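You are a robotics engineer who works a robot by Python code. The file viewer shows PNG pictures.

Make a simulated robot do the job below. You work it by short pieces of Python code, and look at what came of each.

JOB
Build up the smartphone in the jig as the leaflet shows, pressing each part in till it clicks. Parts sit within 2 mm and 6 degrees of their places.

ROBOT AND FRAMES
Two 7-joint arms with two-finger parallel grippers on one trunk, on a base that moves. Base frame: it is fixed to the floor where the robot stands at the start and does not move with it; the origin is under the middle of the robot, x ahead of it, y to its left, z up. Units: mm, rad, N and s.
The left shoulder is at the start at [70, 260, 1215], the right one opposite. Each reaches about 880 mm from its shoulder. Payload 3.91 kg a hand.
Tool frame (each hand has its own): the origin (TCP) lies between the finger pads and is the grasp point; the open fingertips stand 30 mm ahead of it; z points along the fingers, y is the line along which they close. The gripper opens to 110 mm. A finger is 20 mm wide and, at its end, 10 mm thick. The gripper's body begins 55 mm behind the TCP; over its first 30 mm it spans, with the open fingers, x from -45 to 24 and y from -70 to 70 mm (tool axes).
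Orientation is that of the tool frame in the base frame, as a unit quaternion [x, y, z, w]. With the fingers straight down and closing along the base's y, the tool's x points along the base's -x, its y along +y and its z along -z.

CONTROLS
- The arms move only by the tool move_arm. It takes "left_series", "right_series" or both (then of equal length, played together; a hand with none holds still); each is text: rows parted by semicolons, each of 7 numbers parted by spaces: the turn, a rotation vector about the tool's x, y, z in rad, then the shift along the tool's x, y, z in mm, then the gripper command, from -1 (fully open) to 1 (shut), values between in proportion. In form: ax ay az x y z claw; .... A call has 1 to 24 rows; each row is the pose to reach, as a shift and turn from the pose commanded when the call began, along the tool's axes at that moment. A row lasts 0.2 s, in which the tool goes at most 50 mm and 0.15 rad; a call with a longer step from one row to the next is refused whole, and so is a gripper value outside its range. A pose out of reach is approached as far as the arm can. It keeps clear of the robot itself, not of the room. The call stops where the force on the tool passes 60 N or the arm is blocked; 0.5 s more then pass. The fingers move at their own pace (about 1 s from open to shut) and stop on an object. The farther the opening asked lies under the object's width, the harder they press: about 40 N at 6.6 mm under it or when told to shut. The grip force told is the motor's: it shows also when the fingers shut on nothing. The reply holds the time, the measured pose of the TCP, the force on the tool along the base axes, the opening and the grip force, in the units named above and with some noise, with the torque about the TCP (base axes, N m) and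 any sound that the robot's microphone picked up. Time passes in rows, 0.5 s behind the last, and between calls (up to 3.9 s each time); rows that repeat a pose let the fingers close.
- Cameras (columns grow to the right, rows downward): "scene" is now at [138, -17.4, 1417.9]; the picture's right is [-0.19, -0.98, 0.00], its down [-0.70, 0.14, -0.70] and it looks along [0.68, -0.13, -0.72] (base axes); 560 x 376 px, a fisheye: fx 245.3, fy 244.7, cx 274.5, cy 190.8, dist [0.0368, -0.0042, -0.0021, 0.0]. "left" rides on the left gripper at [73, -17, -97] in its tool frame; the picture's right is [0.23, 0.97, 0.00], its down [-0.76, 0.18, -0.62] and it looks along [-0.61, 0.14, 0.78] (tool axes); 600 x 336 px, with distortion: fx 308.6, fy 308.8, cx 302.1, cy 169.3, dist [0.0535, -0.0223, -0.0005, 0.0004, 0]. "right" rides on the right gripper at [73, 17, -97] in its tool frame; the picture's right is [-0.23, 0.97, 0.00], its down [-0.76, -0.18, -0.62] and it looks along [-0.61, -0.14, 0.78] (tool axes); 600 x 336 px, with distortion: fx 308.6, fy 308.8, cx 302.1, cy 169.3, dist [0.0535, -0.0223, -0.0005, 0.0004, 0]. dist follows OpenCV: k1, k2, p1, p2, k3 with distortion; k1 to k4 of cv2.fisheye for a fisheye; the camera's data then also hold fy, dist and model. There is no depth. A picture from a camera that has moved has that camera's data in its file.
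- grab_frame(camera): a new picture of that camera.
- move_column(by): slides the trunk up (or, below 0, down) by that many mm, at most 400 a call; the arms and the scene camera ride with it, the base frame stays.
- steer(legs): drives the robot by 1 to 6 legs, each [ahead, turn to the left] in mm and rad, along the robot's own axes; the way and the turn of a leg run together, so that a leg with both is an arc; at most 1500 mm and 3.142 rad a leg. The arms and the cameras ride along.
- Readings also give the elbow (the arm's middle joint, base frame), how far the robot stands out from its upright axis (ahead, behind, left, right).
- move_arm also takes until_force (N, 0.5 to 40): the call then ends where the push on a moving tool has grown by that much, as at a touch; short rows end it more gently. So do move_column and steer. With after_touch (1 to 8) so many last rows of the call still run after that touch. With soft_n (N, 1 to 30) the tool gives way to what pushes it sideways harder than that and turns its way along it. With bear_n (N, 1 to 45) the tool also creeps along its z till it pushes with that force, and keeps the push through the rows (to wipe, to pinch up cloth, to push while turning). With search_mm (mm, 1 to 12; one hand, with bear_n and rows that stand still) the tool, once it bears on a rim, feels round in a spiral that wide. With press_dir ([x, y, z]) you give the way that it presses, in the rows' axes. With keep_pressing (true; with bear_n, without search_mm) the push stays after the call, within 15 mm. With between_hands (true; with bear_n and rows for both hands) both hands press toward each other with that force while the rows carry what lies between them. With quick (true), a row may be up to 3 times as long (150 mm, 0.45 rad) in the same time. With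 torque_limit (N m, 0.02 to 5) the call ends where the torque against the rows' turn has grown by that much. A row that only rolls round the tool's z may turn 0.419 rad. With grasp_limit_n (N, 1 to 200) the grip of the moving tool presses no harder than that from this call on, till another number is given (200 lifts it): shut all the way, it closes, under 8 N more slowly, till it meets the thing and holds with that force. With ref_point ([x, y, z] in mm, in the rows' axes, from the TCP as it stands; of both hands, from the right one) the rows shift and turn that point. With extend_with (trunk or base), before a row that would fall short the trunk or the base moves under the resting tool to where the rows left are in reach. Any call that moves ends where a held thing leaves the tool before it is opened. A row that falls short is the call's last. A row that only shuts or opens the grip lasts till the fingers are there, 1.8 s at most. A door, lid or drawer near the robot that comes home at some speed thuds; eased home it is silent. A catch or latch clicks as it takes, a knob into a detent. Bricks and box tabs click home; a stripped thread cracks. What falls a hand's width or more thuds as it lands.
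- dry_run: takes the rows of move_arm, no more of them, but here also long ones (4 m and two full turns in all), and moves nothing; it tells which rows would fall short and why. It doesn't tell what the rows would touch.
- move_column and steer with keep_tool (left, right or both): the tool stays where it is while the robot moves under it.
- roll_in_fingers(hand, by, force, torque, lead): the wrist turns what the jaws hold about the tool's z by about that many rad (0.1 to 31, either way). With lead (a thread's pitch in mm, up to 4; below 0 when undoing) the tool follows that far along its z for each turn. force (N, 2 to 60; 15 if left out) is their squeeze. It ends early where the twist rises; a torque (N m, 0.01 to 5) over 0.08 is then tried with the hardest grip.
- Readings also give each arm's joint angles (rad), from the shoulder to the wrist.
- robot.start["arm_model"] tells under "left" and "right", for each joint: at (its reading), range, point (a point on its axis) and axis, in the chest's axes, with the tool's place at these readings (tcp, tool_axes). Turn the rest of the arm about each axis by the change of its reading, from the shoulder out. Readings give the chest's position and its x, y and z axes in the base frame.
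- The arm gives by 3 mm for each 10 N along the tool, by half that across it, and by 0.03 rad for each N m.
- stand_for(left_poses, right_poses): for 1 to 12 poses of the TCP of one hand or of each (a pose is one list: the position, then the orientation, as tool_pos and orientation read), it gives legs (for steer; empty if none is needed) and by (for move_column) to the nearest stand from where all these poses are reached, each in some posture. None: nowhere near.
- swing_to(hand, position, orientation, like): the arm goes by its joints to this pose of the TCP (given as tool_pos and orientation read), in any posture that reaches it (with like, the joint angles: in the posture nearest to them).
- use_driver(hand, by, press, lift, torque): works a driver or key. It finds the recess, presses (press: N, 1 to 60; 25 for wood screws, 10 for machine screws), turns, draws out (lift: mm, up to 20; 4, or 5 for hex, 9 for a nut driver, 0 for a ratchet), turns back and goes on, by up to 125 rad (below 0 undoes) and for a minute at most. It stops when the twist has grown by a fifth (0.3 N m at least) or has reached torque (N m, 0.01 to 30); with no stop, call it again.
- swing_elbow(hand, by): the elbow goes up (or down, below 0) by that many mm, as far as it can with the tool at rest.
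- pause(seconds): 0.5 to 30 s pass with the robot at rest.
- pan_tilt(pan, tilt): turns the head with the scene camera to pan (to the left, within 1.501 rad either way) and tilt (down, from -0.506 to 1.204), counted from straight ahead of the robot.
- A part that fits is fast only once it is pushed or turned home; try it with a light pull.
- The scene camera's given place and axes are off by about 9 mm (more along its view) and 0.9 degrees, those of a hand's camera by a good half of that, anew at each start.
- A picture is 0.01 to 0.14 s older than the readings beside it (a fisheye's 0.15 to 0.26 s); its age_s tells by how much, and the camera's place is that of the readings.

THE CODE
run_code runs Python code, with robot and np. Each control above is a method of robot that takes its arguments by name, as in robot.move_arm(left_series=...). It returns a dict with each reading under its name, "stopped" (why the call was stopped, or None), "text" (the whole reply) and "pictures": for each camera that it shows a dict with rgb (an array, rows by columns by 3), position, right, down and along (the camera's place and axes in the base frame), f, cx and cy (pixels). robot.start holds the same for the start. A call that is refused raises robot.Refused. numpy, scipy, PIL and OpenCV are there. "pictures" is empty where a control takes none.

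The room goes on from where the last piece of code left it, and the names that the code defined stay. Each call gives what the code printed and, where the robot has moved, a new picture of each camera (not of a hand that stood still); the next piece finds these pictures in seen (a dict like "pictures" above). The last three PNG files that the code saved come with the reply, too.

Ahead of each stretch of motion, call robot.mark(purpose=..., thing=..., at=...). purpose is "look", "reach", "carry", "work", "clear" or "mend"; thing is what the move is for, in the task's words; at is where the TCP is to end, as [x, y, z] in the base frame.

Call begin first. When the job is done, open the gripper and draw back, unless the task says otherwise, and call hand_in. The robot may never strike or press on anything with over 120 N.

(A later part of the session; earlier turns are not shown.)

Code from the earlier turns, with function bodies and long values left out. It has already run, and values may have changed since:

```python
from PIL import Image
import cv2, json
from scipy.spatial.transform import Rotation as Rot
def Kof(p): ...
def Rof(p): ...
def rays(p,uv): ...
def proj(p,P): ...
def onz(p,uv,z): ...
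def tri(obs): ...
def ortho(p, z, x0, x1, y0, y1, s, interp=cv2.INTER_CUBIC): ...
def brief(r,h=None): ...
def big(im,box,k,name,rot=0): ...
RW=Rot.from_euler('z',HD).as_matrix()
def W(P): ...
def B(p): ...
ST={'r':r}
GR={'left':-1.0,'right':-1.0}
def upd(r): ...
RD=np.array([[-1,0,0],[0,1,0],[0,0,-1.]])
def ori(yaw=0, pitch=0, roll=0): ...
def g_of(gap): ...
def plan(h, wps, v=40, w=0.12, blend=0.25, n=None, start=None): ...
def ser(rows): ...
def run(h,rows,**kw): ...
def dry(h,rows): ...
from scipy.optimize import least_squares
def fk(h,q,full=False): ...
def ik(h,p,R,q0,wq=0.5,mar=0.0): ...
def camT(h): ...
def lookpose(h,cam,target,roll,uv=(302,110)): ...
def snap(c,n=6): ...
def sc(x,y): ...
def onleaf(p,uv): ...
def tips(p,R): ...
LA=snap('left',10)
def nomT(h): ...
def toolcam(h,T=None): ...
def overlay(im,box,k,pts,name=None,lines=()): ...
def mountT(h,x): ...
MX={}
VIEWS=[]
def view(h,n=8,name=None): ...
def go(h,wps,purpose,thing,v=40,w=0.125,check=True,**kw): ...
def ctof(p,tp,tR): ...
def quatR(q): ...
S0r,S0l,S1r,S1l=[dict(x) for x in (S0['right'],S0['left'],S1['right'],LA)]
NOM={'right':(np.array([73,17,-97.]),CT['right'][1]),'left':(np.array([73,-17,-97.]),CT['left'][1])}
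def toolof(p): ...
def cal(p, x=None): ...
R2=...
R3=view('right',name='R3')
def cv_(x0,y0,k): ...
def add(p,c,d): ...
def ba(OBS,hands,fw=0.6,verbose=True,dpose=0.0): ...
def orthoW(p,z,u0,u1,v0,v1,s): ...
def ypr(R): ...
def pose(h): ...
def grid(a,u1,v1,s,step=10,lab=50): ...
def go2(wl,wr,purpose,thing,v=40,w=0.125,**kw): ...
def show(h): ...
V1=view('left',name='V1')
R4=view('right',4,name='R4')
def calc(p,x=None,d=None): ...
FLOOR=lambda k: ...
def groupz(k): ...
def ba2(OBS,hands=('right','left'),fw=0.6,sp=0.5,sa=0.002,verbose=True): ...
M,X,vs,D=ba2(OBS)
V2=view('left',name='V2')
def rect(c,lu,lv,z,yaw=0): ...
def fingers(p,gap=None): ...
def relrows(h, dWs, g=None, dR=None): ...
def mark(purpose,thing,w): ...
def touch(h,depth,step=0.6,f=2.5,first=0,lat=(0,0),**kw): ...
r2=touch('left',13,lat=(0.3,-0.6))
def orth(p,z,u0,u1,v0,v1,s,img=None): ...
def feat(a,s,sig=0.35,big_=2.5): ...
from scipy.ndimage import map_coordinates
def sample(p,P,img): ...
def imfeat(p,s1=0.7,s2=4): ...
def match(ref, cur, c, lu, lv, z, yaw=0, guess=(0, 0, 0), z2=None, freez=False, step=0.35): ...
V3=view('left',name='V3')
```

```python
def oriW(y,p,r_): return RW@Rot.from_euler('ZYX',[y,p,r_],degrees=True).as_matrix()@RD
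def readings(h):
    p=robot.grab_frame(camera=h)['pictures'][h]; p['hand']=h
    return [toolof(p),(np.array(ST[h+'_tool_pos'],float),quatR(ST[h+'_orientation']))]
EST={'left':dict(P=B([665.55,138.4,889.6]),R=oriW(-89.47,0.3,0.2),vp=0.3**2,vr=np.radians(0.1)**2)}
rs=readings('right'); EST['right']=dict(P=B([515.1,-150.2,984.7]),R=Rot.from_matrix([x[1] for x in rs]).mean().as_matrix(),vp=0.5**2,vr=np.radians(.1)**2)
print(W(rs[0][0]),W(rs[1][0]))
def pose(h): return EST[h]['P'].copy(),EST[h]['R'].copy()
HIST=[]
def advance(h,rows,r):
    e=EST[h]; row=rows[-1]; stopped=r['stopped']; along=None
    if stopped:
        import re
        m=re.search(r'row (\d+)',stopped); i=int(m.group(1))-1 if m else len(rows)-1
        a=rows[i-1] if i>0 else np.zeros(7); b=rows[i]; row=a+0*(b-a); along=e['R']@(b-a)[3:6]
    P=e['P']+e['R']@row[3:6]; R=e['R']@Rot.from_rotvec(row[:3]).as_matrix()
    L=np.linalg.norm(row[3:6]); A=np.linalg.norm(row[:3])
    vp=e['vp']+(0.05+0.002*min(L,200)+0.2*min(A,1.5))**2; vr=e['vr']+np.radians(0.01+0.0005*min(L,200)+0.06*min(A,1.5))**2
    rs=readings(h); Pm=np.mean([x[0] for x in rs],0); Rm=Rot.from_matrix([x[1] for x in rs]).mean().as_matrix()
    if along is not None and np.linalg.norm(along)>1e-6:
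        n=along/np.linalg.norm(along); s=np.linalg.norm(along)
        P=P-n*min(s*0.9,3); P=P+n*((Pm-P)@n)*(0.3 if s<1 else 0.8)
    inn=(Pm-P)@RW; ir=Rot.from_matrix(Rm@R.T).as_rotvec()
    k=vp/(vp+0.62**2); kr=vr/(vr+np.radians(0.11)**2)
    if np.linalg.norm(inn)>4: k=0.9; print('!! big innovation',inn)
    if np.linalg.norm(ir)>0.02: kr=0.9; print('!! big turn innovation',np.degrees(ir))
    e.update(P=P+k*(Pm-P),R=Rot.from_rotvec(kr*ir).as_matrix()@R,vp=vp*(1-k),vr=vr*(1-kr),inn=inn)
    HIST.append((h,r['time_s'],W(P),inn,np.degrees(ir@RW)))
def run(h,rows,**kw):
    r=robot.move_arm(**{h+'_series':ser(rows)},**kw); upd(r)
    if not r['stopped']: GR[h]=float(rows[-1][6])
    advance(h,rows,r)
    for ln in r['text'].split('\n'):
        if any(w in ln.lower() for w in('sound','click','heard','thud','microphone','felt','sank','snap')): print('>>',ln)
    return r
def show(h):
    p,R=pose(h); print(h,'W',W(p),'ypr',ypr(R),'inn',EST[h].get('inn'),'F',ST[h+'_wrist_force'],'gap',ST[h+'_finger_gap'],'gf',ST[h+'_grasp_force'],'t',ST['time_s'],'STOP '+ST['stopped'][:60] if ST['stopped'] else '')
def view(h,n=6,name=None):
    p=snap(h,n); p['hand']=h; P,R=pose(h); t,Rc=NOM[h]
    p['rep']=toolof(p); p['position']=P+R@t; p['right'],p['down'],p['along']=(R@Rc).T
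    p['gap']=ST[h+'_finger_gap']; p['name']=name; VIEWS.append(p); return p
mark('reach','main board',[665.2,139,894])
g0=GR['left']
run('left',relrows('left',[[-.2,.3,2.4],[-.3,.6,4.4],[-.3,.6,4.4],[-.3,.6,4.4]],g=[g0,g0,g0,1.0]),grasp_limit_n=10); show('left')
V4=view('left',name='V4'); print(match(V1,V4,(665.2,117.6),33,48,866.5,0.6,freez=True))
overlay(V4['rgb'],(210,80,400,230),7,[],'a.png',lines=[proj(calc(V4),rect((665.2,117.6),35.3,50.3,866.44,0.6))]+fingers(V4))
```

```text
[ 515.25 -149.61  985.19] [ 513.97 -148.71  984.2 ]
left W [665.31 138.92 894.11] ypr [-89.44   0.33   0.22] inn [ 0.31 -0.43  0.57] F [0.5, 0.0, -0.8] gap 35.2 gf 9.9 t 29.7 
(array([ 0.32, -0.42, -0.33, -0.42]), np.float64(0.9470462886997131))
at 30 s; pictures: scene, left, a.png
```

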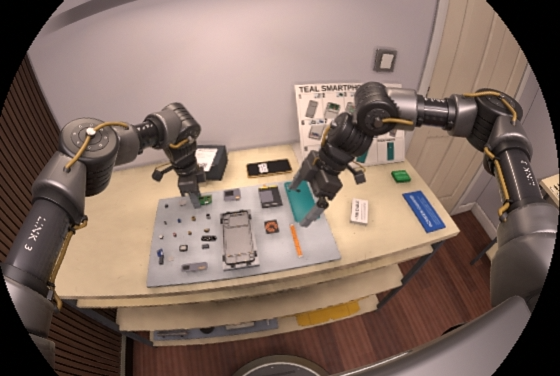

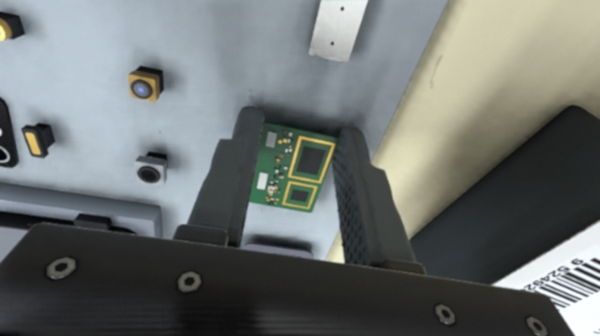

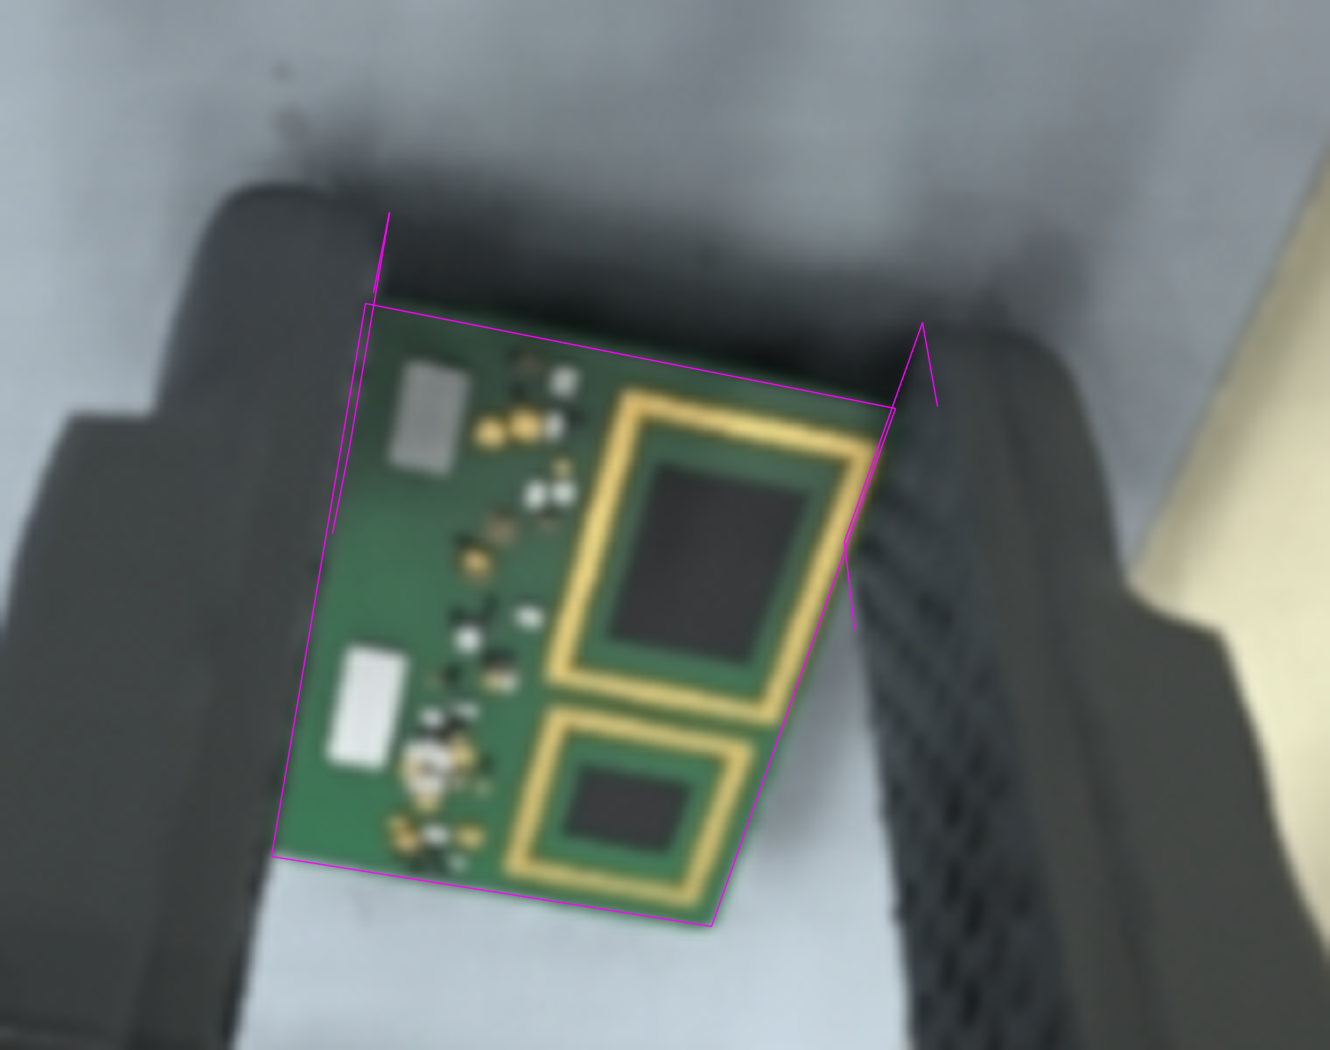

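```python
ZF=874.7
a=grid(orth(R2,ZF,530,600,-25,70,11),600,70,11,step=5,lab=10); Image.fromarray(a).save('a.png')
a=grid(orth(R3,ZF,418,465,-25,70,14),465,70,14,step=5,lab=10); b=grid(orth(R4,ZF,418,465,-25,70,14),465,70,14,step=5,lab=10); Image.fromarray(np.vstack([a,b])).save('b.png')
```

```text
at 30 s; pictures: a.png, b.png
```

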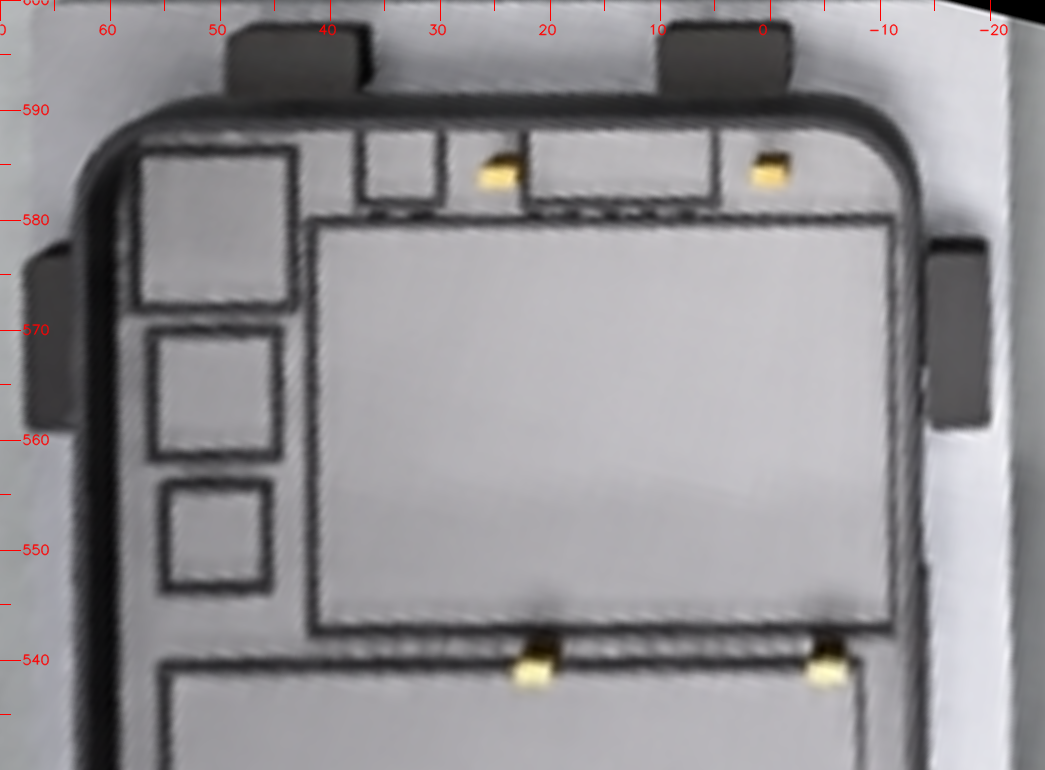

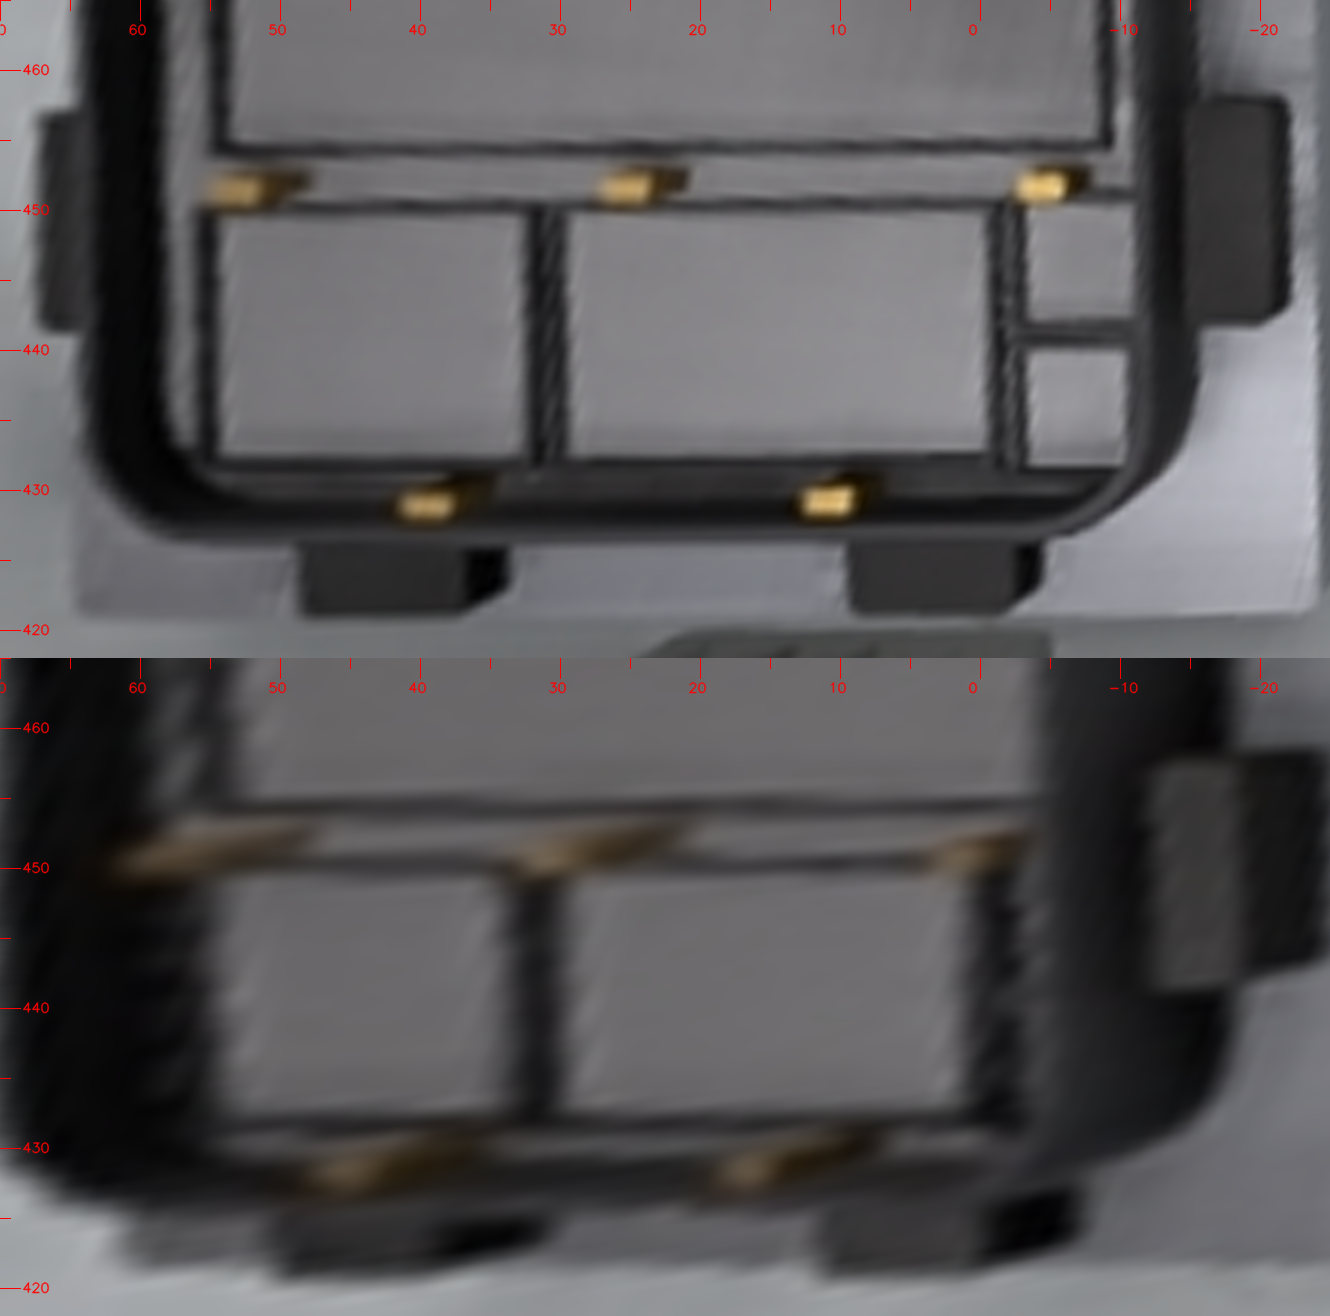

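```python
FY=0.35
PL={'board':(561.3,15.3,37.2,52.4),'camA':(579.15,50.4,14.4,14.4),'camB':(564.15,50.4,11.65,11.65),'camC':(551.25,50.3,9.8,9.8),'front':(585.25,33.55,7.5,7.5),'ear':(585.25,13.55,7.5,17.3),
    'batt':(497.0,22.9,85.2,63.3),'spk':(440.95,43.2,18.5,23.8),'sub':(441.2,14.4,18.4,31.4),'motor':(446.4,-7.4,9.4,9.4),'red':(436,-6.8,9.4,8.2)}
def frame_lines(p,keys=None):
    c=calc(p); return [proj(c,rect(v[:2],v[2],v[3],ZF+0.3,FY)) for k,v in PL.items() if keys is None or k in keys]
go('left',[(B([665,138.5,925]),None,None),(B([575,50,930]),ori(-89.35),None),(B([561.1,37,917]),None,None)],'carry','main board',v=25)
V5=view('left',name='V5')
overlay(V5['rgb'],(130,40,400,240),5.7,[],'a.png',lines=frame_lines(V5))
```

```text
left W [560.6   37.11 916.97] ypr [-89.39  -0.03   0.17] inn [-1.48  0.34 -0.09] F [-1.0, -0.4, -0.3] gap 35.2 gf 9.6 t 32.0
at 32 s; pictures: scene, left, a.png
```

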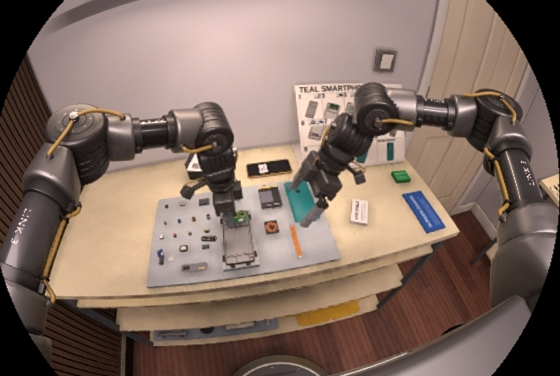

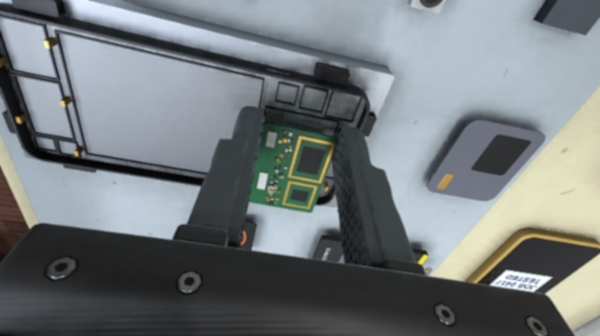

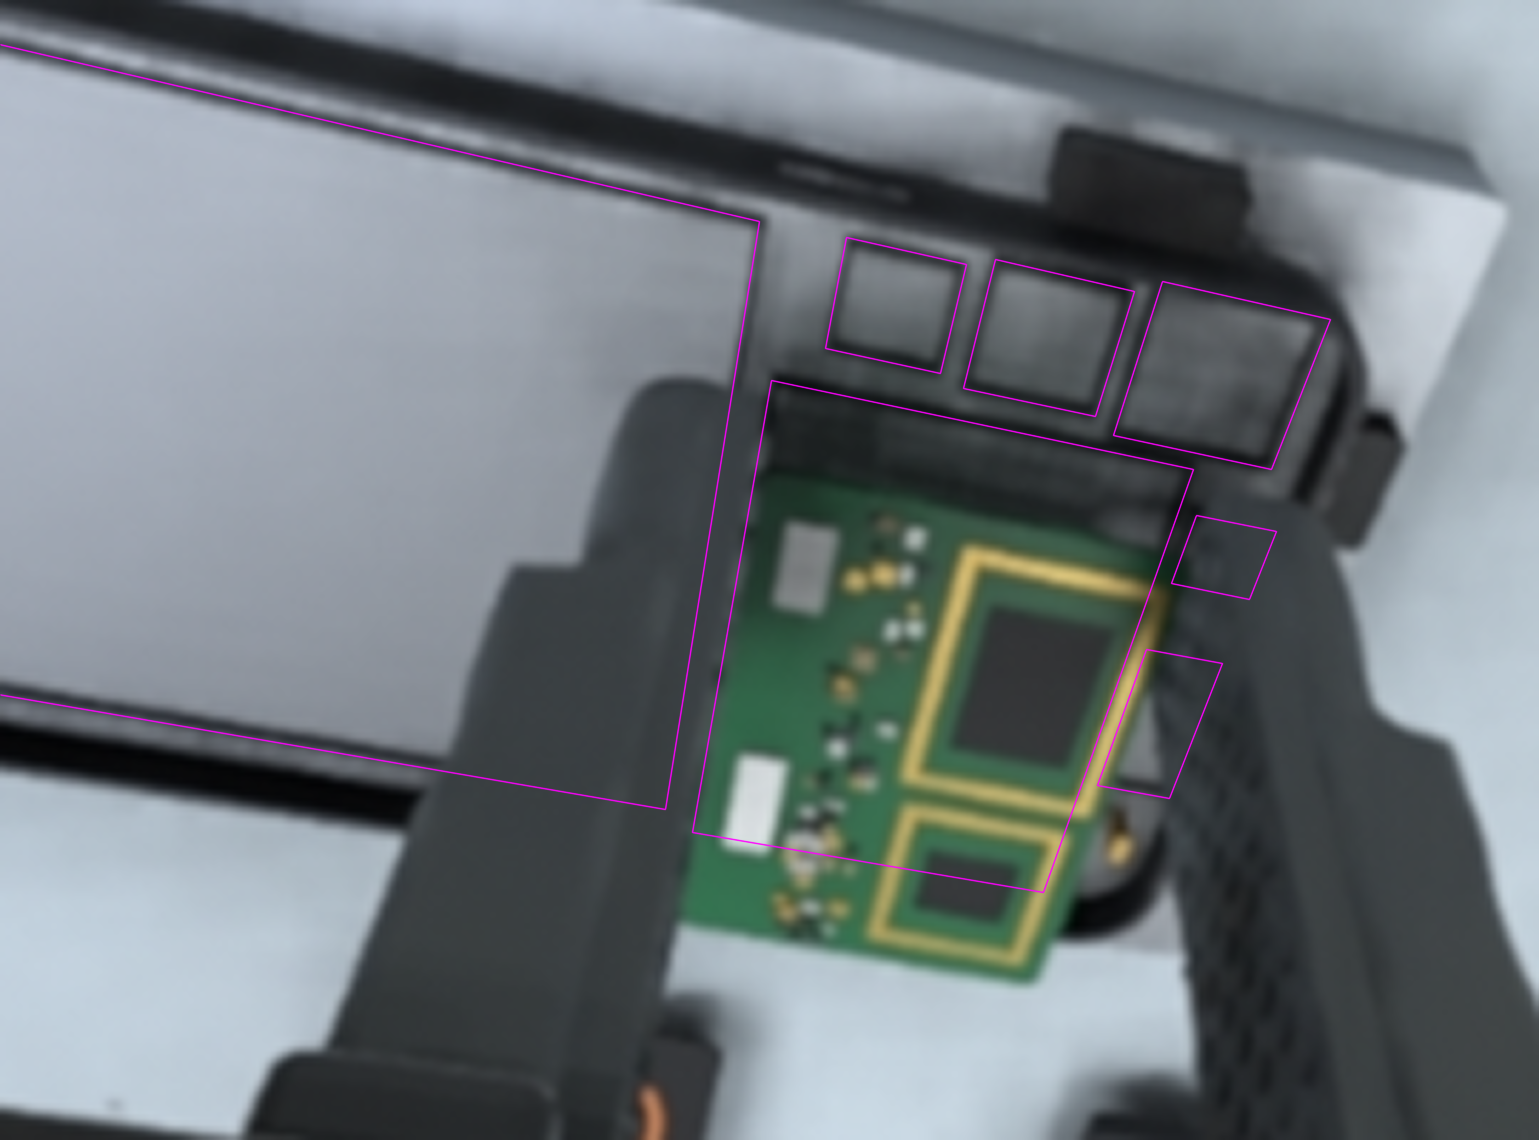

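```python
def tcam(h): return toolcam(h,(NOM[h][0]+MX[h][:3],NOM[h][1]@Rot.from_rotvec(MX[h][3:]).as_matrix()))
def boxpts(x,y,z): return np.array([[a,b,c] for a in x for b in y for c in z],float)
def hull(m,uv): cv2.fillConvexPoly(m,cv2.convexHull(np.round(uv).astype(np.int32)),1)
def occl(p,held=None,solids=()):
    h=p['hand']; m=np.zeros((336,600),np.uint8); t=tcam(h); g=p['gap']/2
    for s in(-1,1):
        hull(m,proj(t,boxpts((-10,10.5),(s*(g-.5),s*(g+11)),(30.5,0)))); hull(m,proj(t,boxpts((-12,13),(s*(g-.5),s*(g+17)),(8,-40))))
    hull(m,np.array([[0,240],[35,220],[600,290],[600,336],[0,336]] if h=='left' else [[0,266],[600,165],[600,336],[0,336]]))
    if held is not None: hull(m,proj(t,held))
    c=calc(p)
    for sld in solids: hull(m,proj(c,sld))
    return cv2.dilate(m,np.ones((7,7),np.uint8))
def solid(c,lu,lv,z0,z1,yaw=FY): return np.r_[rect(c,lu,lv,z0,yaw)[:4],rect(c,lu,lv,z1,yaw)[:4]]
STUDS=[(585.1,23.6),(585.2,-0.3),(541.4,20.3),(541.6,-5.4),(452.15,49.6),(452.3,22.4),(452.45,-5.9),(430.3,37.2),(430.5,9.15)]
RIM=[solid((510,60.2),165,1.8,874,880.6),solid((510,-13.2),165,1.8,874,880.6),solid((591,23.8),1.8,75,874,880.6),solid((428.4,23),1.8,75,874,880.6)]
PLACED=[]
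def locate(p,held=None,keys=None,apply=True,draw=None,rng_=1.2,extra=()):
    sol=RIM+[solid(s,3.4,3.4,874,879.5) for s in STUDS]+PLACED+list(extra)
    p.pop('d',None); m=occl(p,held,sol); g=cv2.GaussianBlur(np.log(p['f32'].mean(2)+10),(0,0),0.6)
    segs=[]
    for k,v in PL.items():
        if k in('motor','red') or (keys and k not in keys): continue
        r_=rect(v[:2],v[2],v[3],ZF,FY)
        for i in range(4):
            if (k in('front','ear') and i in(0,2)) or (k=='spk' and i in(1,2)) or (k=='sub' and i in(1,2,3)) or (k=='camA' and i==1): continue
            a,b=r_[i],r_[i+1]; L=np.linalg.norm(b-a); t=(b-a)/L; n=np.array([-t[1],t[0],0])
            for s in np.arange(2.2,L-2.1,2.5): segs.append((a+t*s,t,n))
    d=np.zeros(6)
    for it in range(3):
        c=calc(p,None,d); ob=[]; offs=np.arange(-rng_-.3,rng_+.31,0.05) if it==0 else np.arange(-0.9,0.91,0.05)
        for a,t,n in segs:
            P=(a+offs[:,None,None]*n+np.linspace(-1,1,5)[None,:,None]*t).reshape(-1,3); uv=proj(c,P)
            if uv.min()<2 or uv[:,0].max()>597 or uv[:,1].max()>333: continue
            u0=proj(c,a)[0]
            if m[int(round(u0[1])),int(round(u0[0]))]: continue
            pr=map_coordinates(g,[uv[:,1],uv[:,0]],order=3,prefilter=False).reshape(len(offs),5).mean(1); j=pr.argmin()
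            if j<3 or j>len(offs)-4 or min(pr[0],pr[-1])-pr[j]<0.04: continue
            o=offs[j]+0.05*0.5*(pr[j-1]-pr[j+1])/(pr[j-1]-2*pr[j]+pr[j+1]+1e-9)
            ob.append((a,n,proj(c,a+o*n)[0]))
        if len(ob)<8: print('few lines',len(ob)); return None
        A=np.array([o[0] for o in ob]); N=np.array([o[1] for o in ob]); U=np.array([o[2] for o in ob])
        def f(x): return np.r_[((onz(calc(p,None,x),U,ZF)-A)*N).sum(1)/0.25,x[:3]/np.array([.8,.8,.5]),x[3:]/np.radians([.1,.1,.2])]
        s=least_squares(f,d,x_scale=[1,1,1,.005,.005,.005],loss='soft_l1'); d=s.x
    res=s.fun[:len(ob)]*.25
    print('locate n',len(ob),'(u',int((abs(N[:,0])>.5).sum()),') rms %.2f'%res.std(),'d',d[:3],np.degrees(d[3:]))
    p['d']=d
    if apply: fixpose(p['hand'],d)
    return d
def fixpose(h,d):
    e=EST[h]; e['P']=e['P']+RW@d[:3]; e['R']=Rot.from_rotvec(RW@d[3:]).as_matrix()@e['R']; e['vp']=0.12**2; e['vr']=np.radians(.05)**2
def heldbox(h,c,lu,lv,z0,z1,yaw,P=None,R=None):
    if P is None: P,R=pose(h)
    return (B(solid(c,lu,lv,z0,z1,yaw))-P)@R
P4,R4_=toolof(V4); HB=heldbox('left',(665.5,117.3),36,51,864.8,866.5,0.3,P4,R4_)
locate(V5,HB); show('left')
P,R=pose('left'); zb=W(P)[2]-30+2.0
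print(zb,match(V1,V5,(665.2,117.6),30,46,866.5,0.6,guess=(561.3-665.2,15.3-117.6,0),z2=zb,freez=True))
x,_=match(V1,V5,(665.2,117.6),30,46,866.5,0.6,guess=(561.3-665.2,15.3-117.6,0),z2=zb); print(665.2+x[0],117.6+x[1],0.6+x[2])
overlay(V5['rgb'],(0,0,400,240),3.9,[],'a.png',lines=frame_lines(V5))
```

```text
locate n 121 (u 50 ) rms 0.11 d [-0.2   0.53  1.54] [ 0.21 -0.1  -0.01]
left W [560.41  37.65 918.51] ypr [-89.39   0.17   0.27] inn [-1.48  0.34 -0.09] F [-1.0, -0.4, -0.3] gap 35.2 gf 9.6 t 32.0 
890.5147296794679 (array([-104.56, -101.61,   -0.26,    0.2 ]), np.float64(0.9544303636613327))
560.6610868251414 15.829288278786322 0.34397155826688475
at 32 s; pictures: a.png
```

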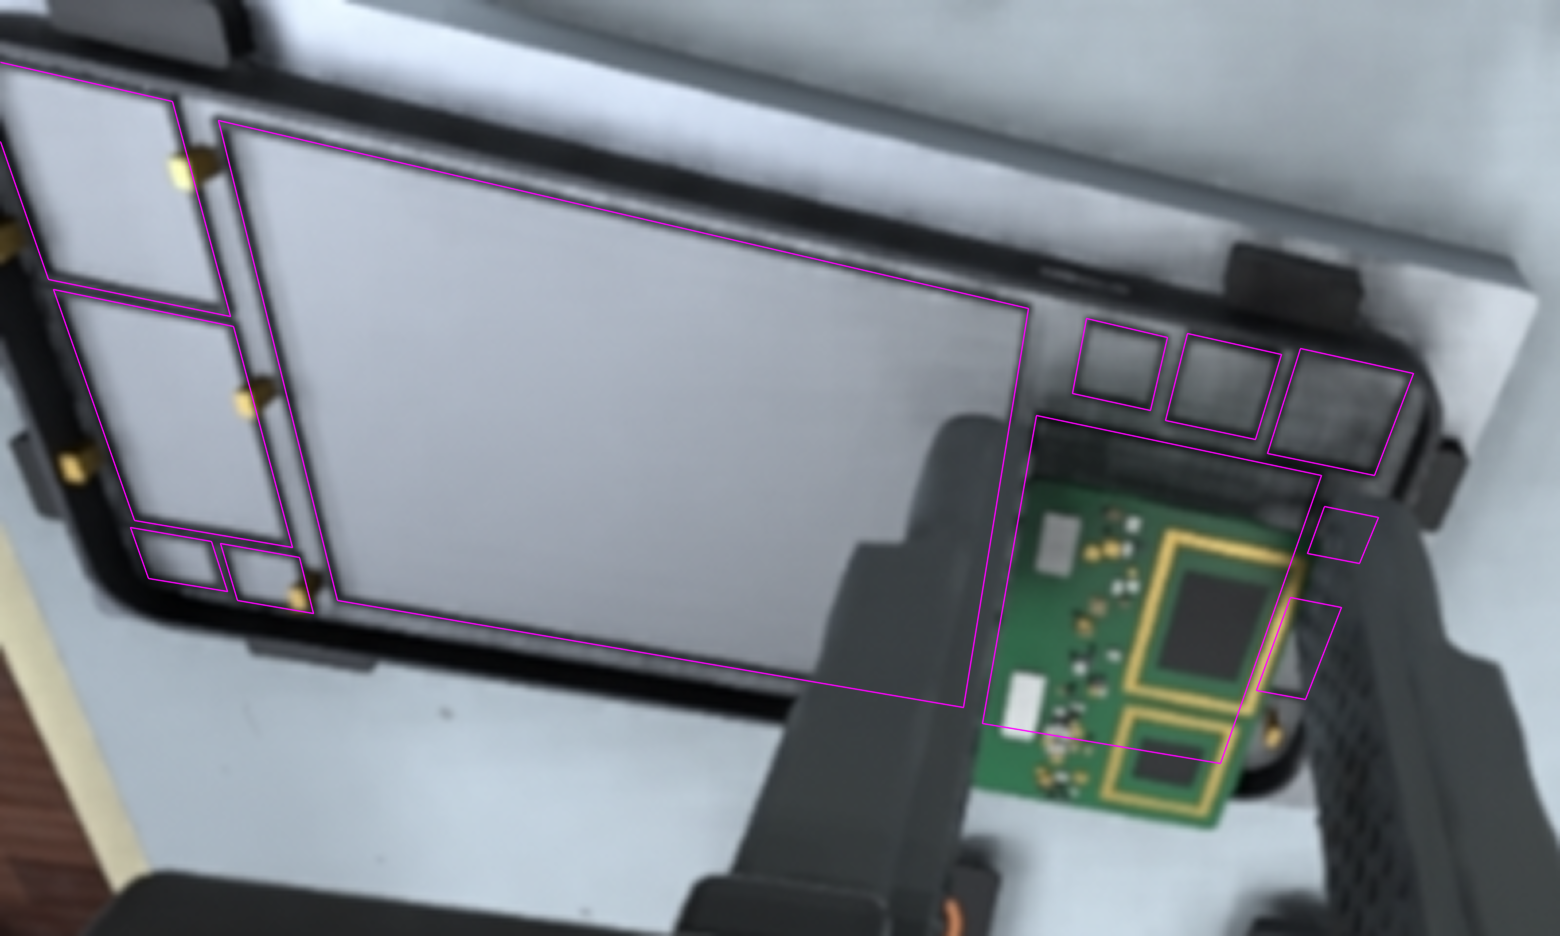

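```python
mark('carry','main board',[561.05,37.15,904.5])
r2=touch('left',17,step=0.6,first=5.5,lat=(0.62,-0.5))
V6=view('left',name='V6'); locate(V6,HB,apply=False)
P,R=toolof(V6); zb=W(P)[2]+V6['d'][2]-30+2.0
x,_=match(V1,V6,(665.2,117.6),30,46,866.5,0.6,guess=(561.3-665.2,15.3-117.6,0),z2=zb); print(665.2+x[0],117.6+x[1],0.6+x[2],zb)
overlay(V6['rgb'],(200,60,400,230),6,[],'a.png',lines=frame_lines(V6))
R5=view('right',4,name='R5'); big(R5['rgb'],(220,90,360,200),9,'b.png',2)
```

```text
left W [561.05  37.13 911.87] ypr [-89.4    0.12   0.28] inn [ 0.62 -0.28  0.24] F [-0.3, 1.1, 0.5] gap 35.2 gf 9.4 t 33.5 STOP stopped in row 5 (left hand): the force on the tool changed 
locate n 122 (u 49 ) rms 0.10 d [0.88 0.15 0.58] [ 0.01 -0.04  0.04]
562.2274651487226 15.426470352880386 0.35972966252289695 884.4488304127021
at 34 s; pictures: scene, left, a.png, b.png
```

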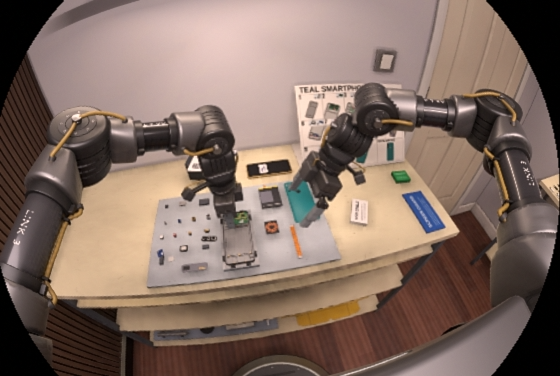

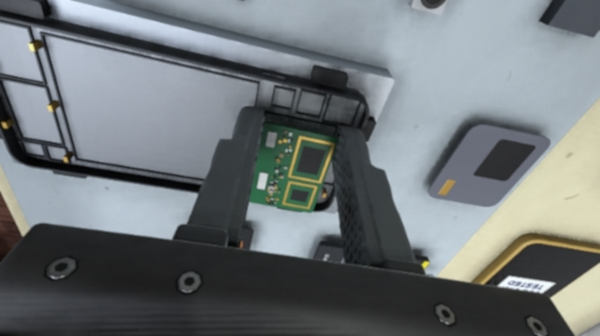

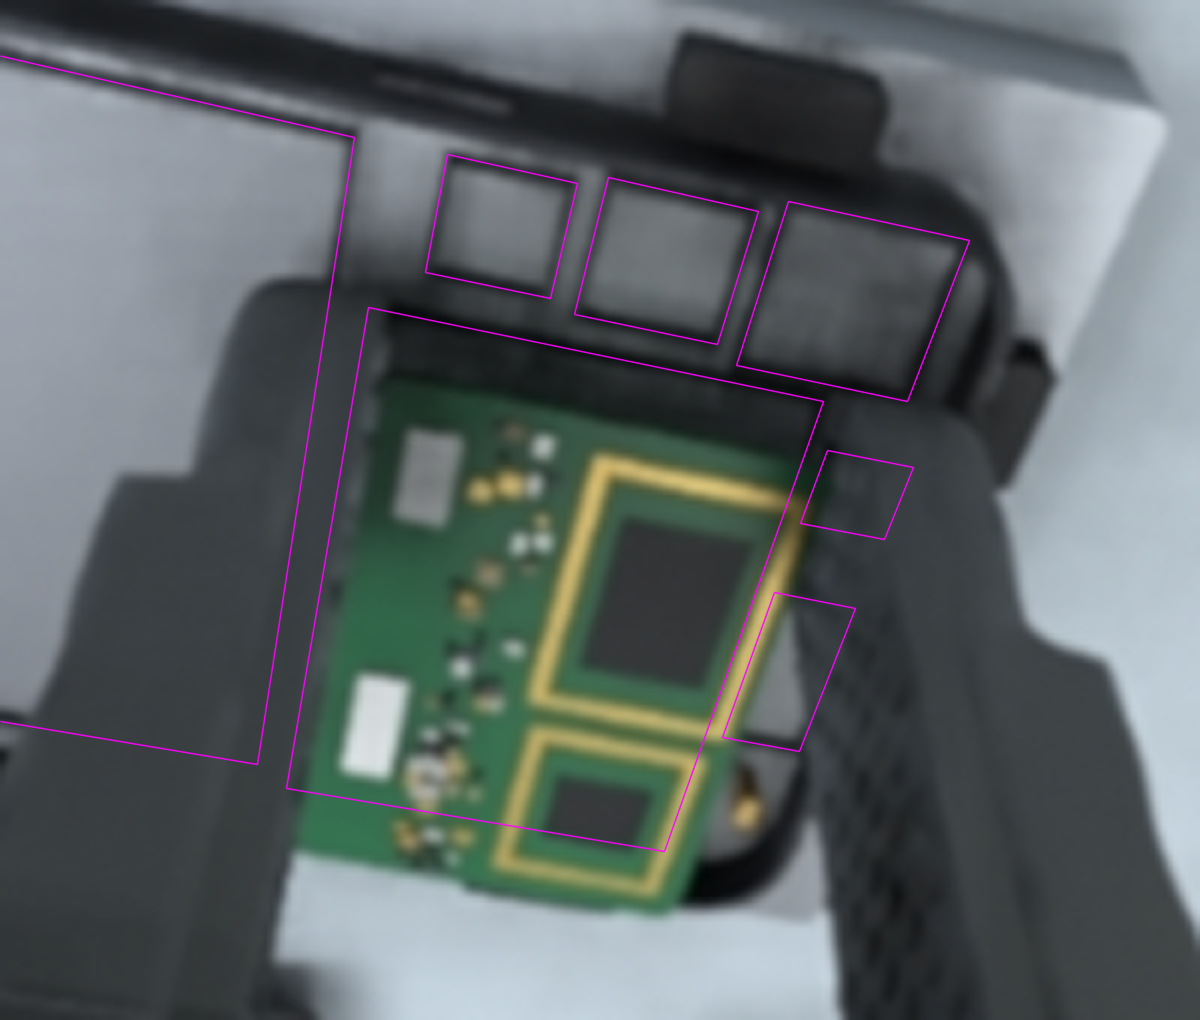

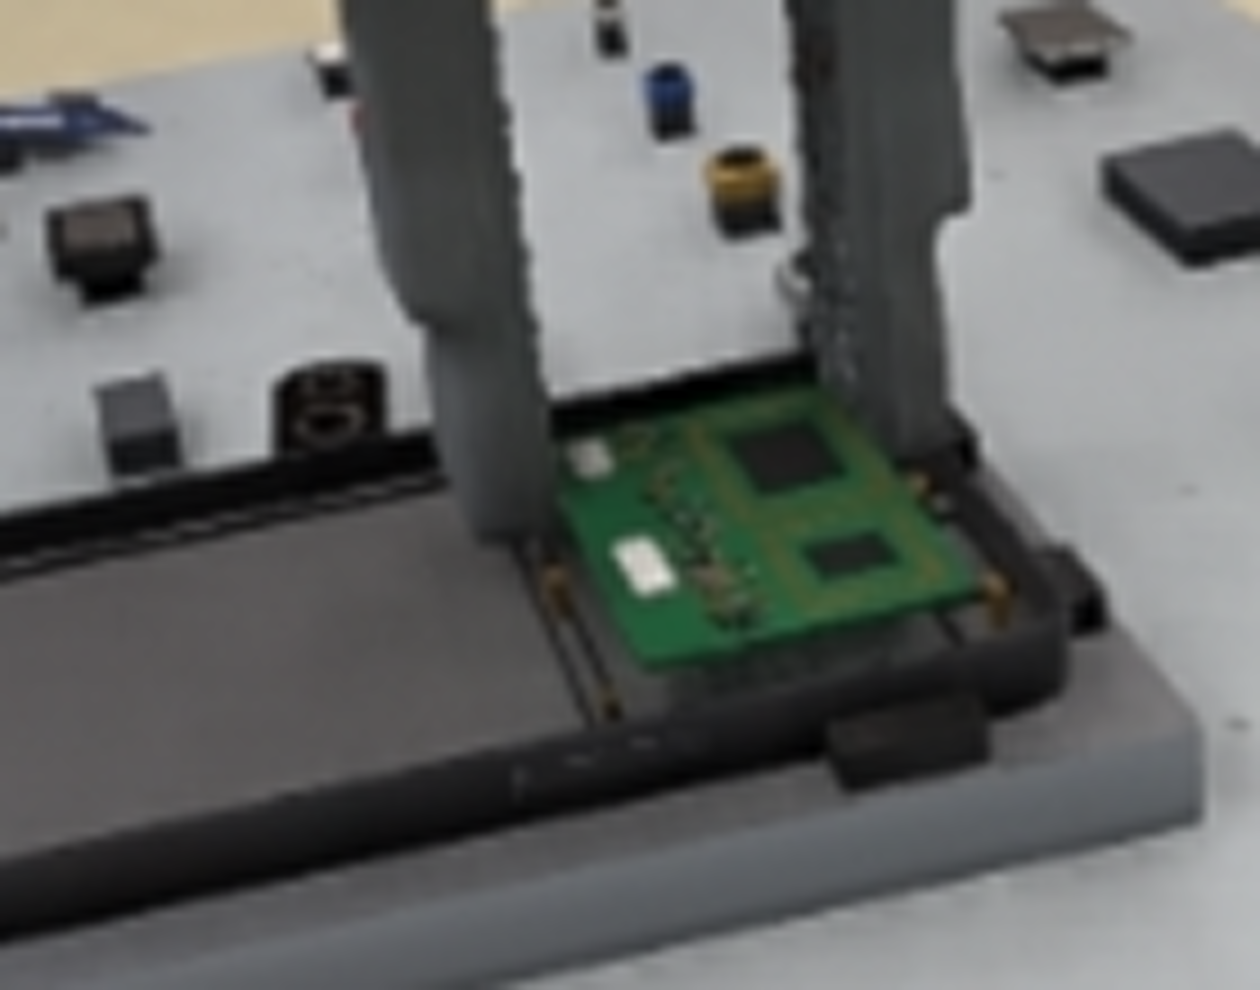

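```python
def leftfing(P,R,gap,hw=9.1,th=10):
    return [W(P+boxpts((-hw,hw),(s*gap/2,s*(gap/2+th)),(30,0))@R.T) for s in(-1,1)]
def vpose(p):
    P,R=toolof(p); d=p.get('d',np.zeros(6)); return P+RW@d[:3],Rot.from_rotvec(RW@d[3:]).as_matrix()@R
P,R=vpose(V6); print(W(P))
LF=leftfing(P,R,35.2)
locate(R5,None,extra=LF+[solid((562,15.4),36,51,874,885)],rng_=1.8)
c=calc(R5); E=[(0,2),(2,6),(6,4),(4,0),(0,1),(2,3),(4,5),(6,7)]
L=[proj(c,f[list(e)]) for f in LF for e in E]+[proj(c,rect((562.2,15.4),35.3,50.3,884.45,FY))]
a=overlay(R5['rgb'],(225,100,320,180),15,[],None,lines=L+[proj(c,rect((509.8,23.5),164.5,75,z,FY)) for z in (880.4,)]); Image.fromarray(np.rot90(a,2).copy()).save('a.png')
```

```text
[561.93  37.28 912.45]
few lines 4
at 34 s; pictures: a.png
```

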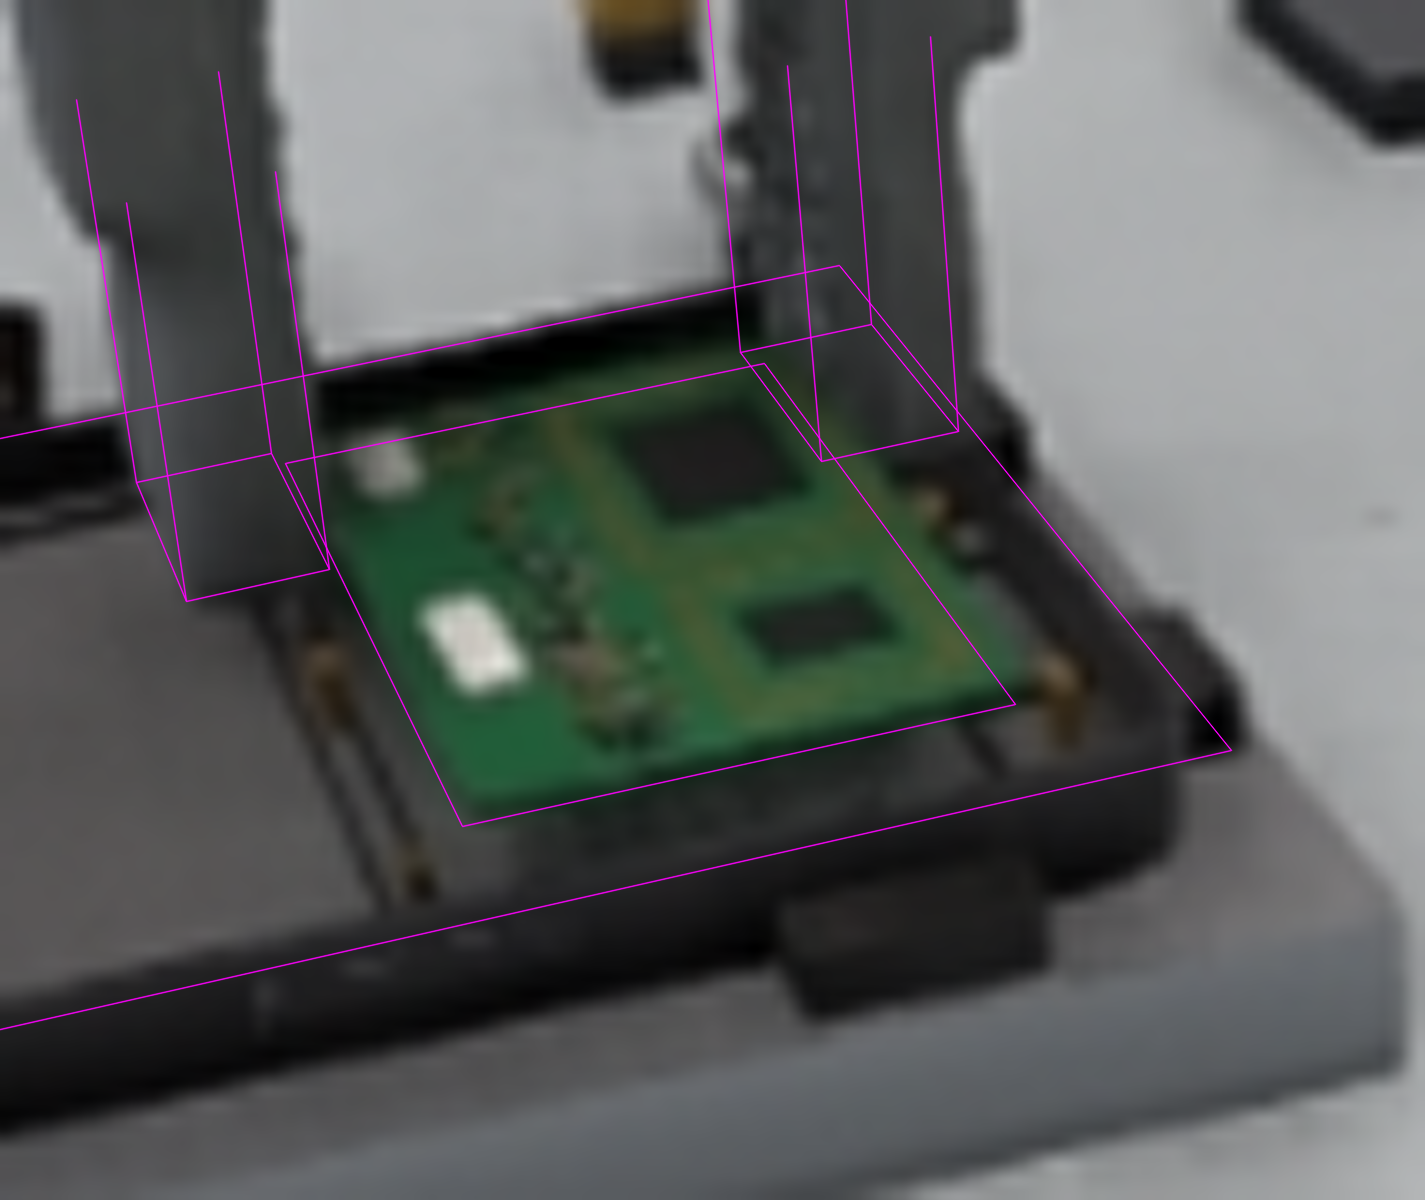

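```python
Pr,Rr=vpose(R4); print(W(Pr),ypr(Rr),W(pose('right')[0]),ypr(pose('right')[1]))
EST['right'].update(P=Pr,R=Rr,vp=.3**2)
def repose(p,P,R):
    t,Rc=NOM[p['hand']]; p['position']=P+R@t; p['right'],p['down'],p['along']=(R@Rc).T; p.pop('d',None)
repose(R5,Pr,Rr)
c=calc(R5)
L=[proj(c,f[list(e)]) for f in LF for e in E]+[proj(c,rect((562.2,15.4),35.3,50.3,884.45,FY))]
a=overlay(R5['rgb'],(225,100,320,180),15,proj(c,[(u,v,z) for u,v in STUDS for z in (874.7,879)]),None,lines=L+[proj(c,rect((509.8,23.5),164.5,75,z,FY)) for z in (880.4,)]+frame_lines(R5,['batt'])); Image.fromarray(np.rot90(a,2).copy()).save('a.png')
```

```text
[ 515.05 -150.56  984.77] [ 90.01 -27.77   0.22] [ 515.1 -150.2  984.7] [ 89.89 -27.95   0.15]
at 34 s; pictures: a.png
```

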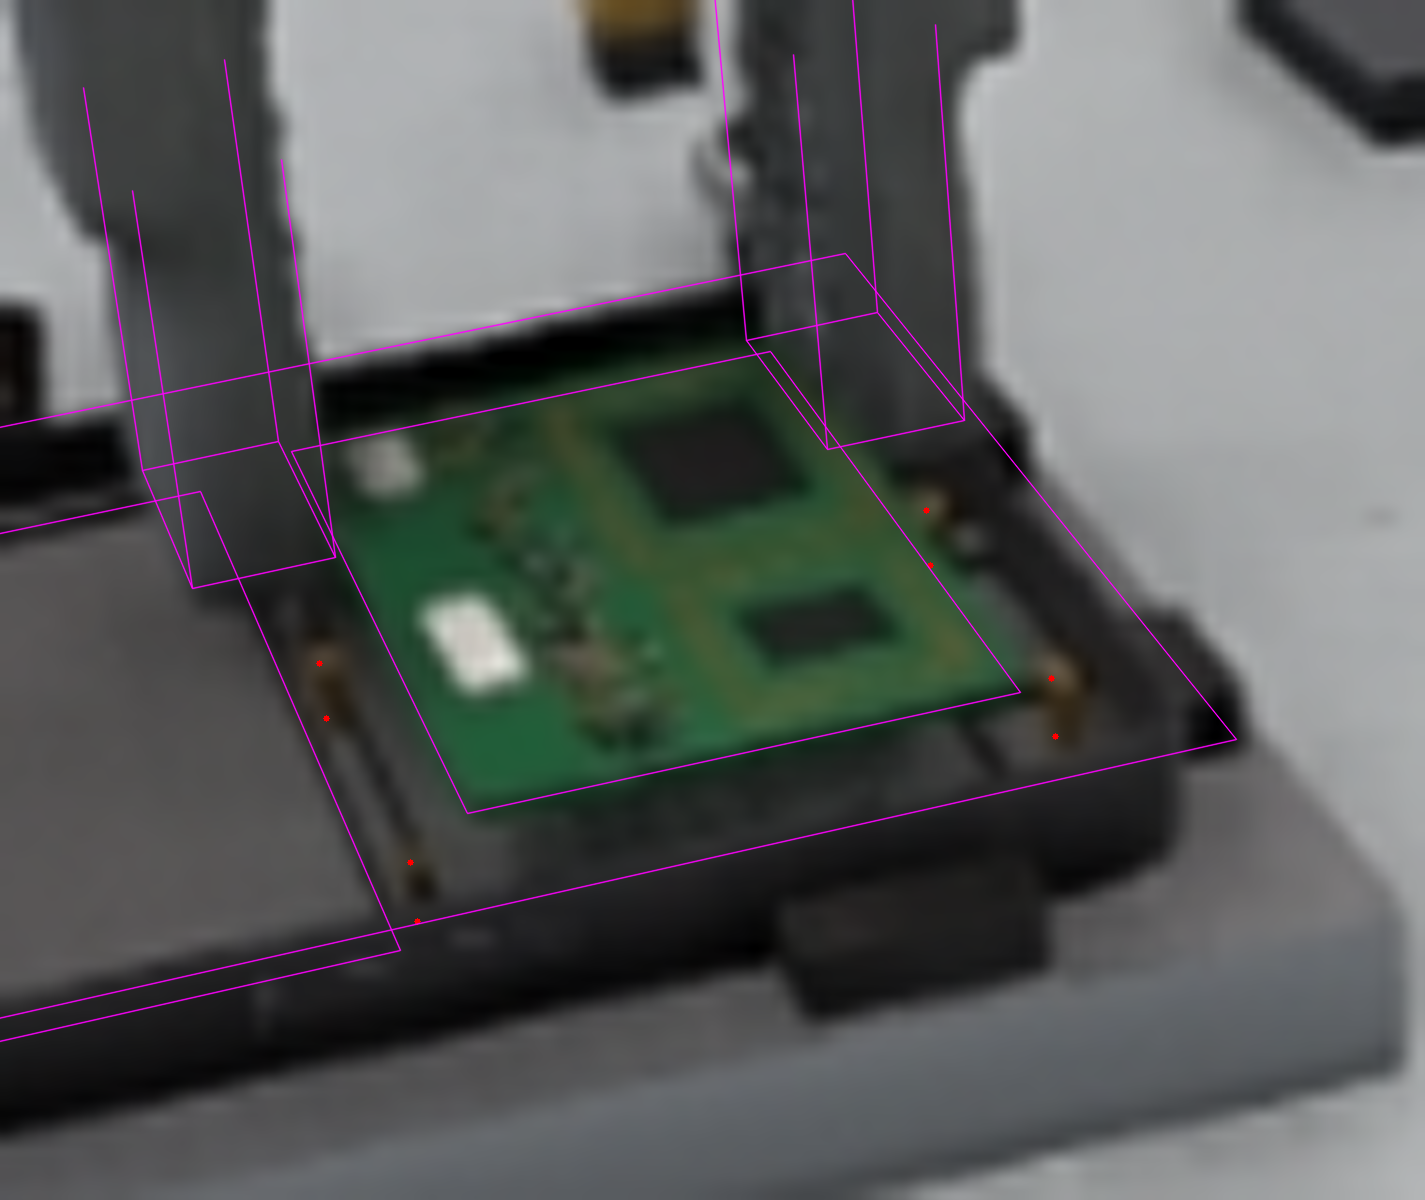

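```python
def crop(p,c,r_,k,gam=0.55):
    x0,y0=int(round(c[0]))-r_,int(round(c[1]))-r_
    a=p['f32'][y0:y0+2*r_,x0:x0+2*r_]; a=cv2.resize(a,None,fx=k,fy=k,interpolation=cv2.INTER_CUBIC)
    lo,hi=np.percentile(a,1),np.percentile(a,99.5); a=(np.clip((a-lo)/(hi-lo),0,1)**gam*255).astype(np.uint8)
    q=((np.array(c)-[x0,y0]+.5)*k-.5); cv2.drawMarker(a,tuple(int(round(x)) for x in q),(255,0,0),cv2.MARKER_CROSS,9,1)
    return a
LA['hand']='left'; LA['gap']=110.1
rowsI=[]
for sx,sy in((1,-1),(1,1),(-1,1)):
    rowsI.append(np.hstack([crop(p,proj(tcam('left'),[[9.1*sx,sy*p['gap']/2,30]])[0],12,13) for p in(LA,V1,V2,V3,V4)]))
Image.fromarray(np.vstack(rowsI)).save('a.png')
for sx,sy in((1,-1),(1,1),(-1,1)): print([np.round(proj(tcam('left'),[[9.1*sx,sy*p['gap']/2,30]])[0],1).tolist() for p in(LA,V1,V2,V3,V4)])
```

```text
[[176.9, 91.3], [241.6, 105.0], [251.9, 107.1], [251.9, 107.1], [265.1, 109.9]]
[[417.3, 141.0], [362.7, 130.0], [353.4, 128.1], [353.4, 128.1], [341.3, 125.6]]
[[401.0, 170.2], [350.1, 160.6], [341.4, 159.0], [341.4, 159.0], [330.1, 156.8]]
at 34 s; pictures: a.png
```

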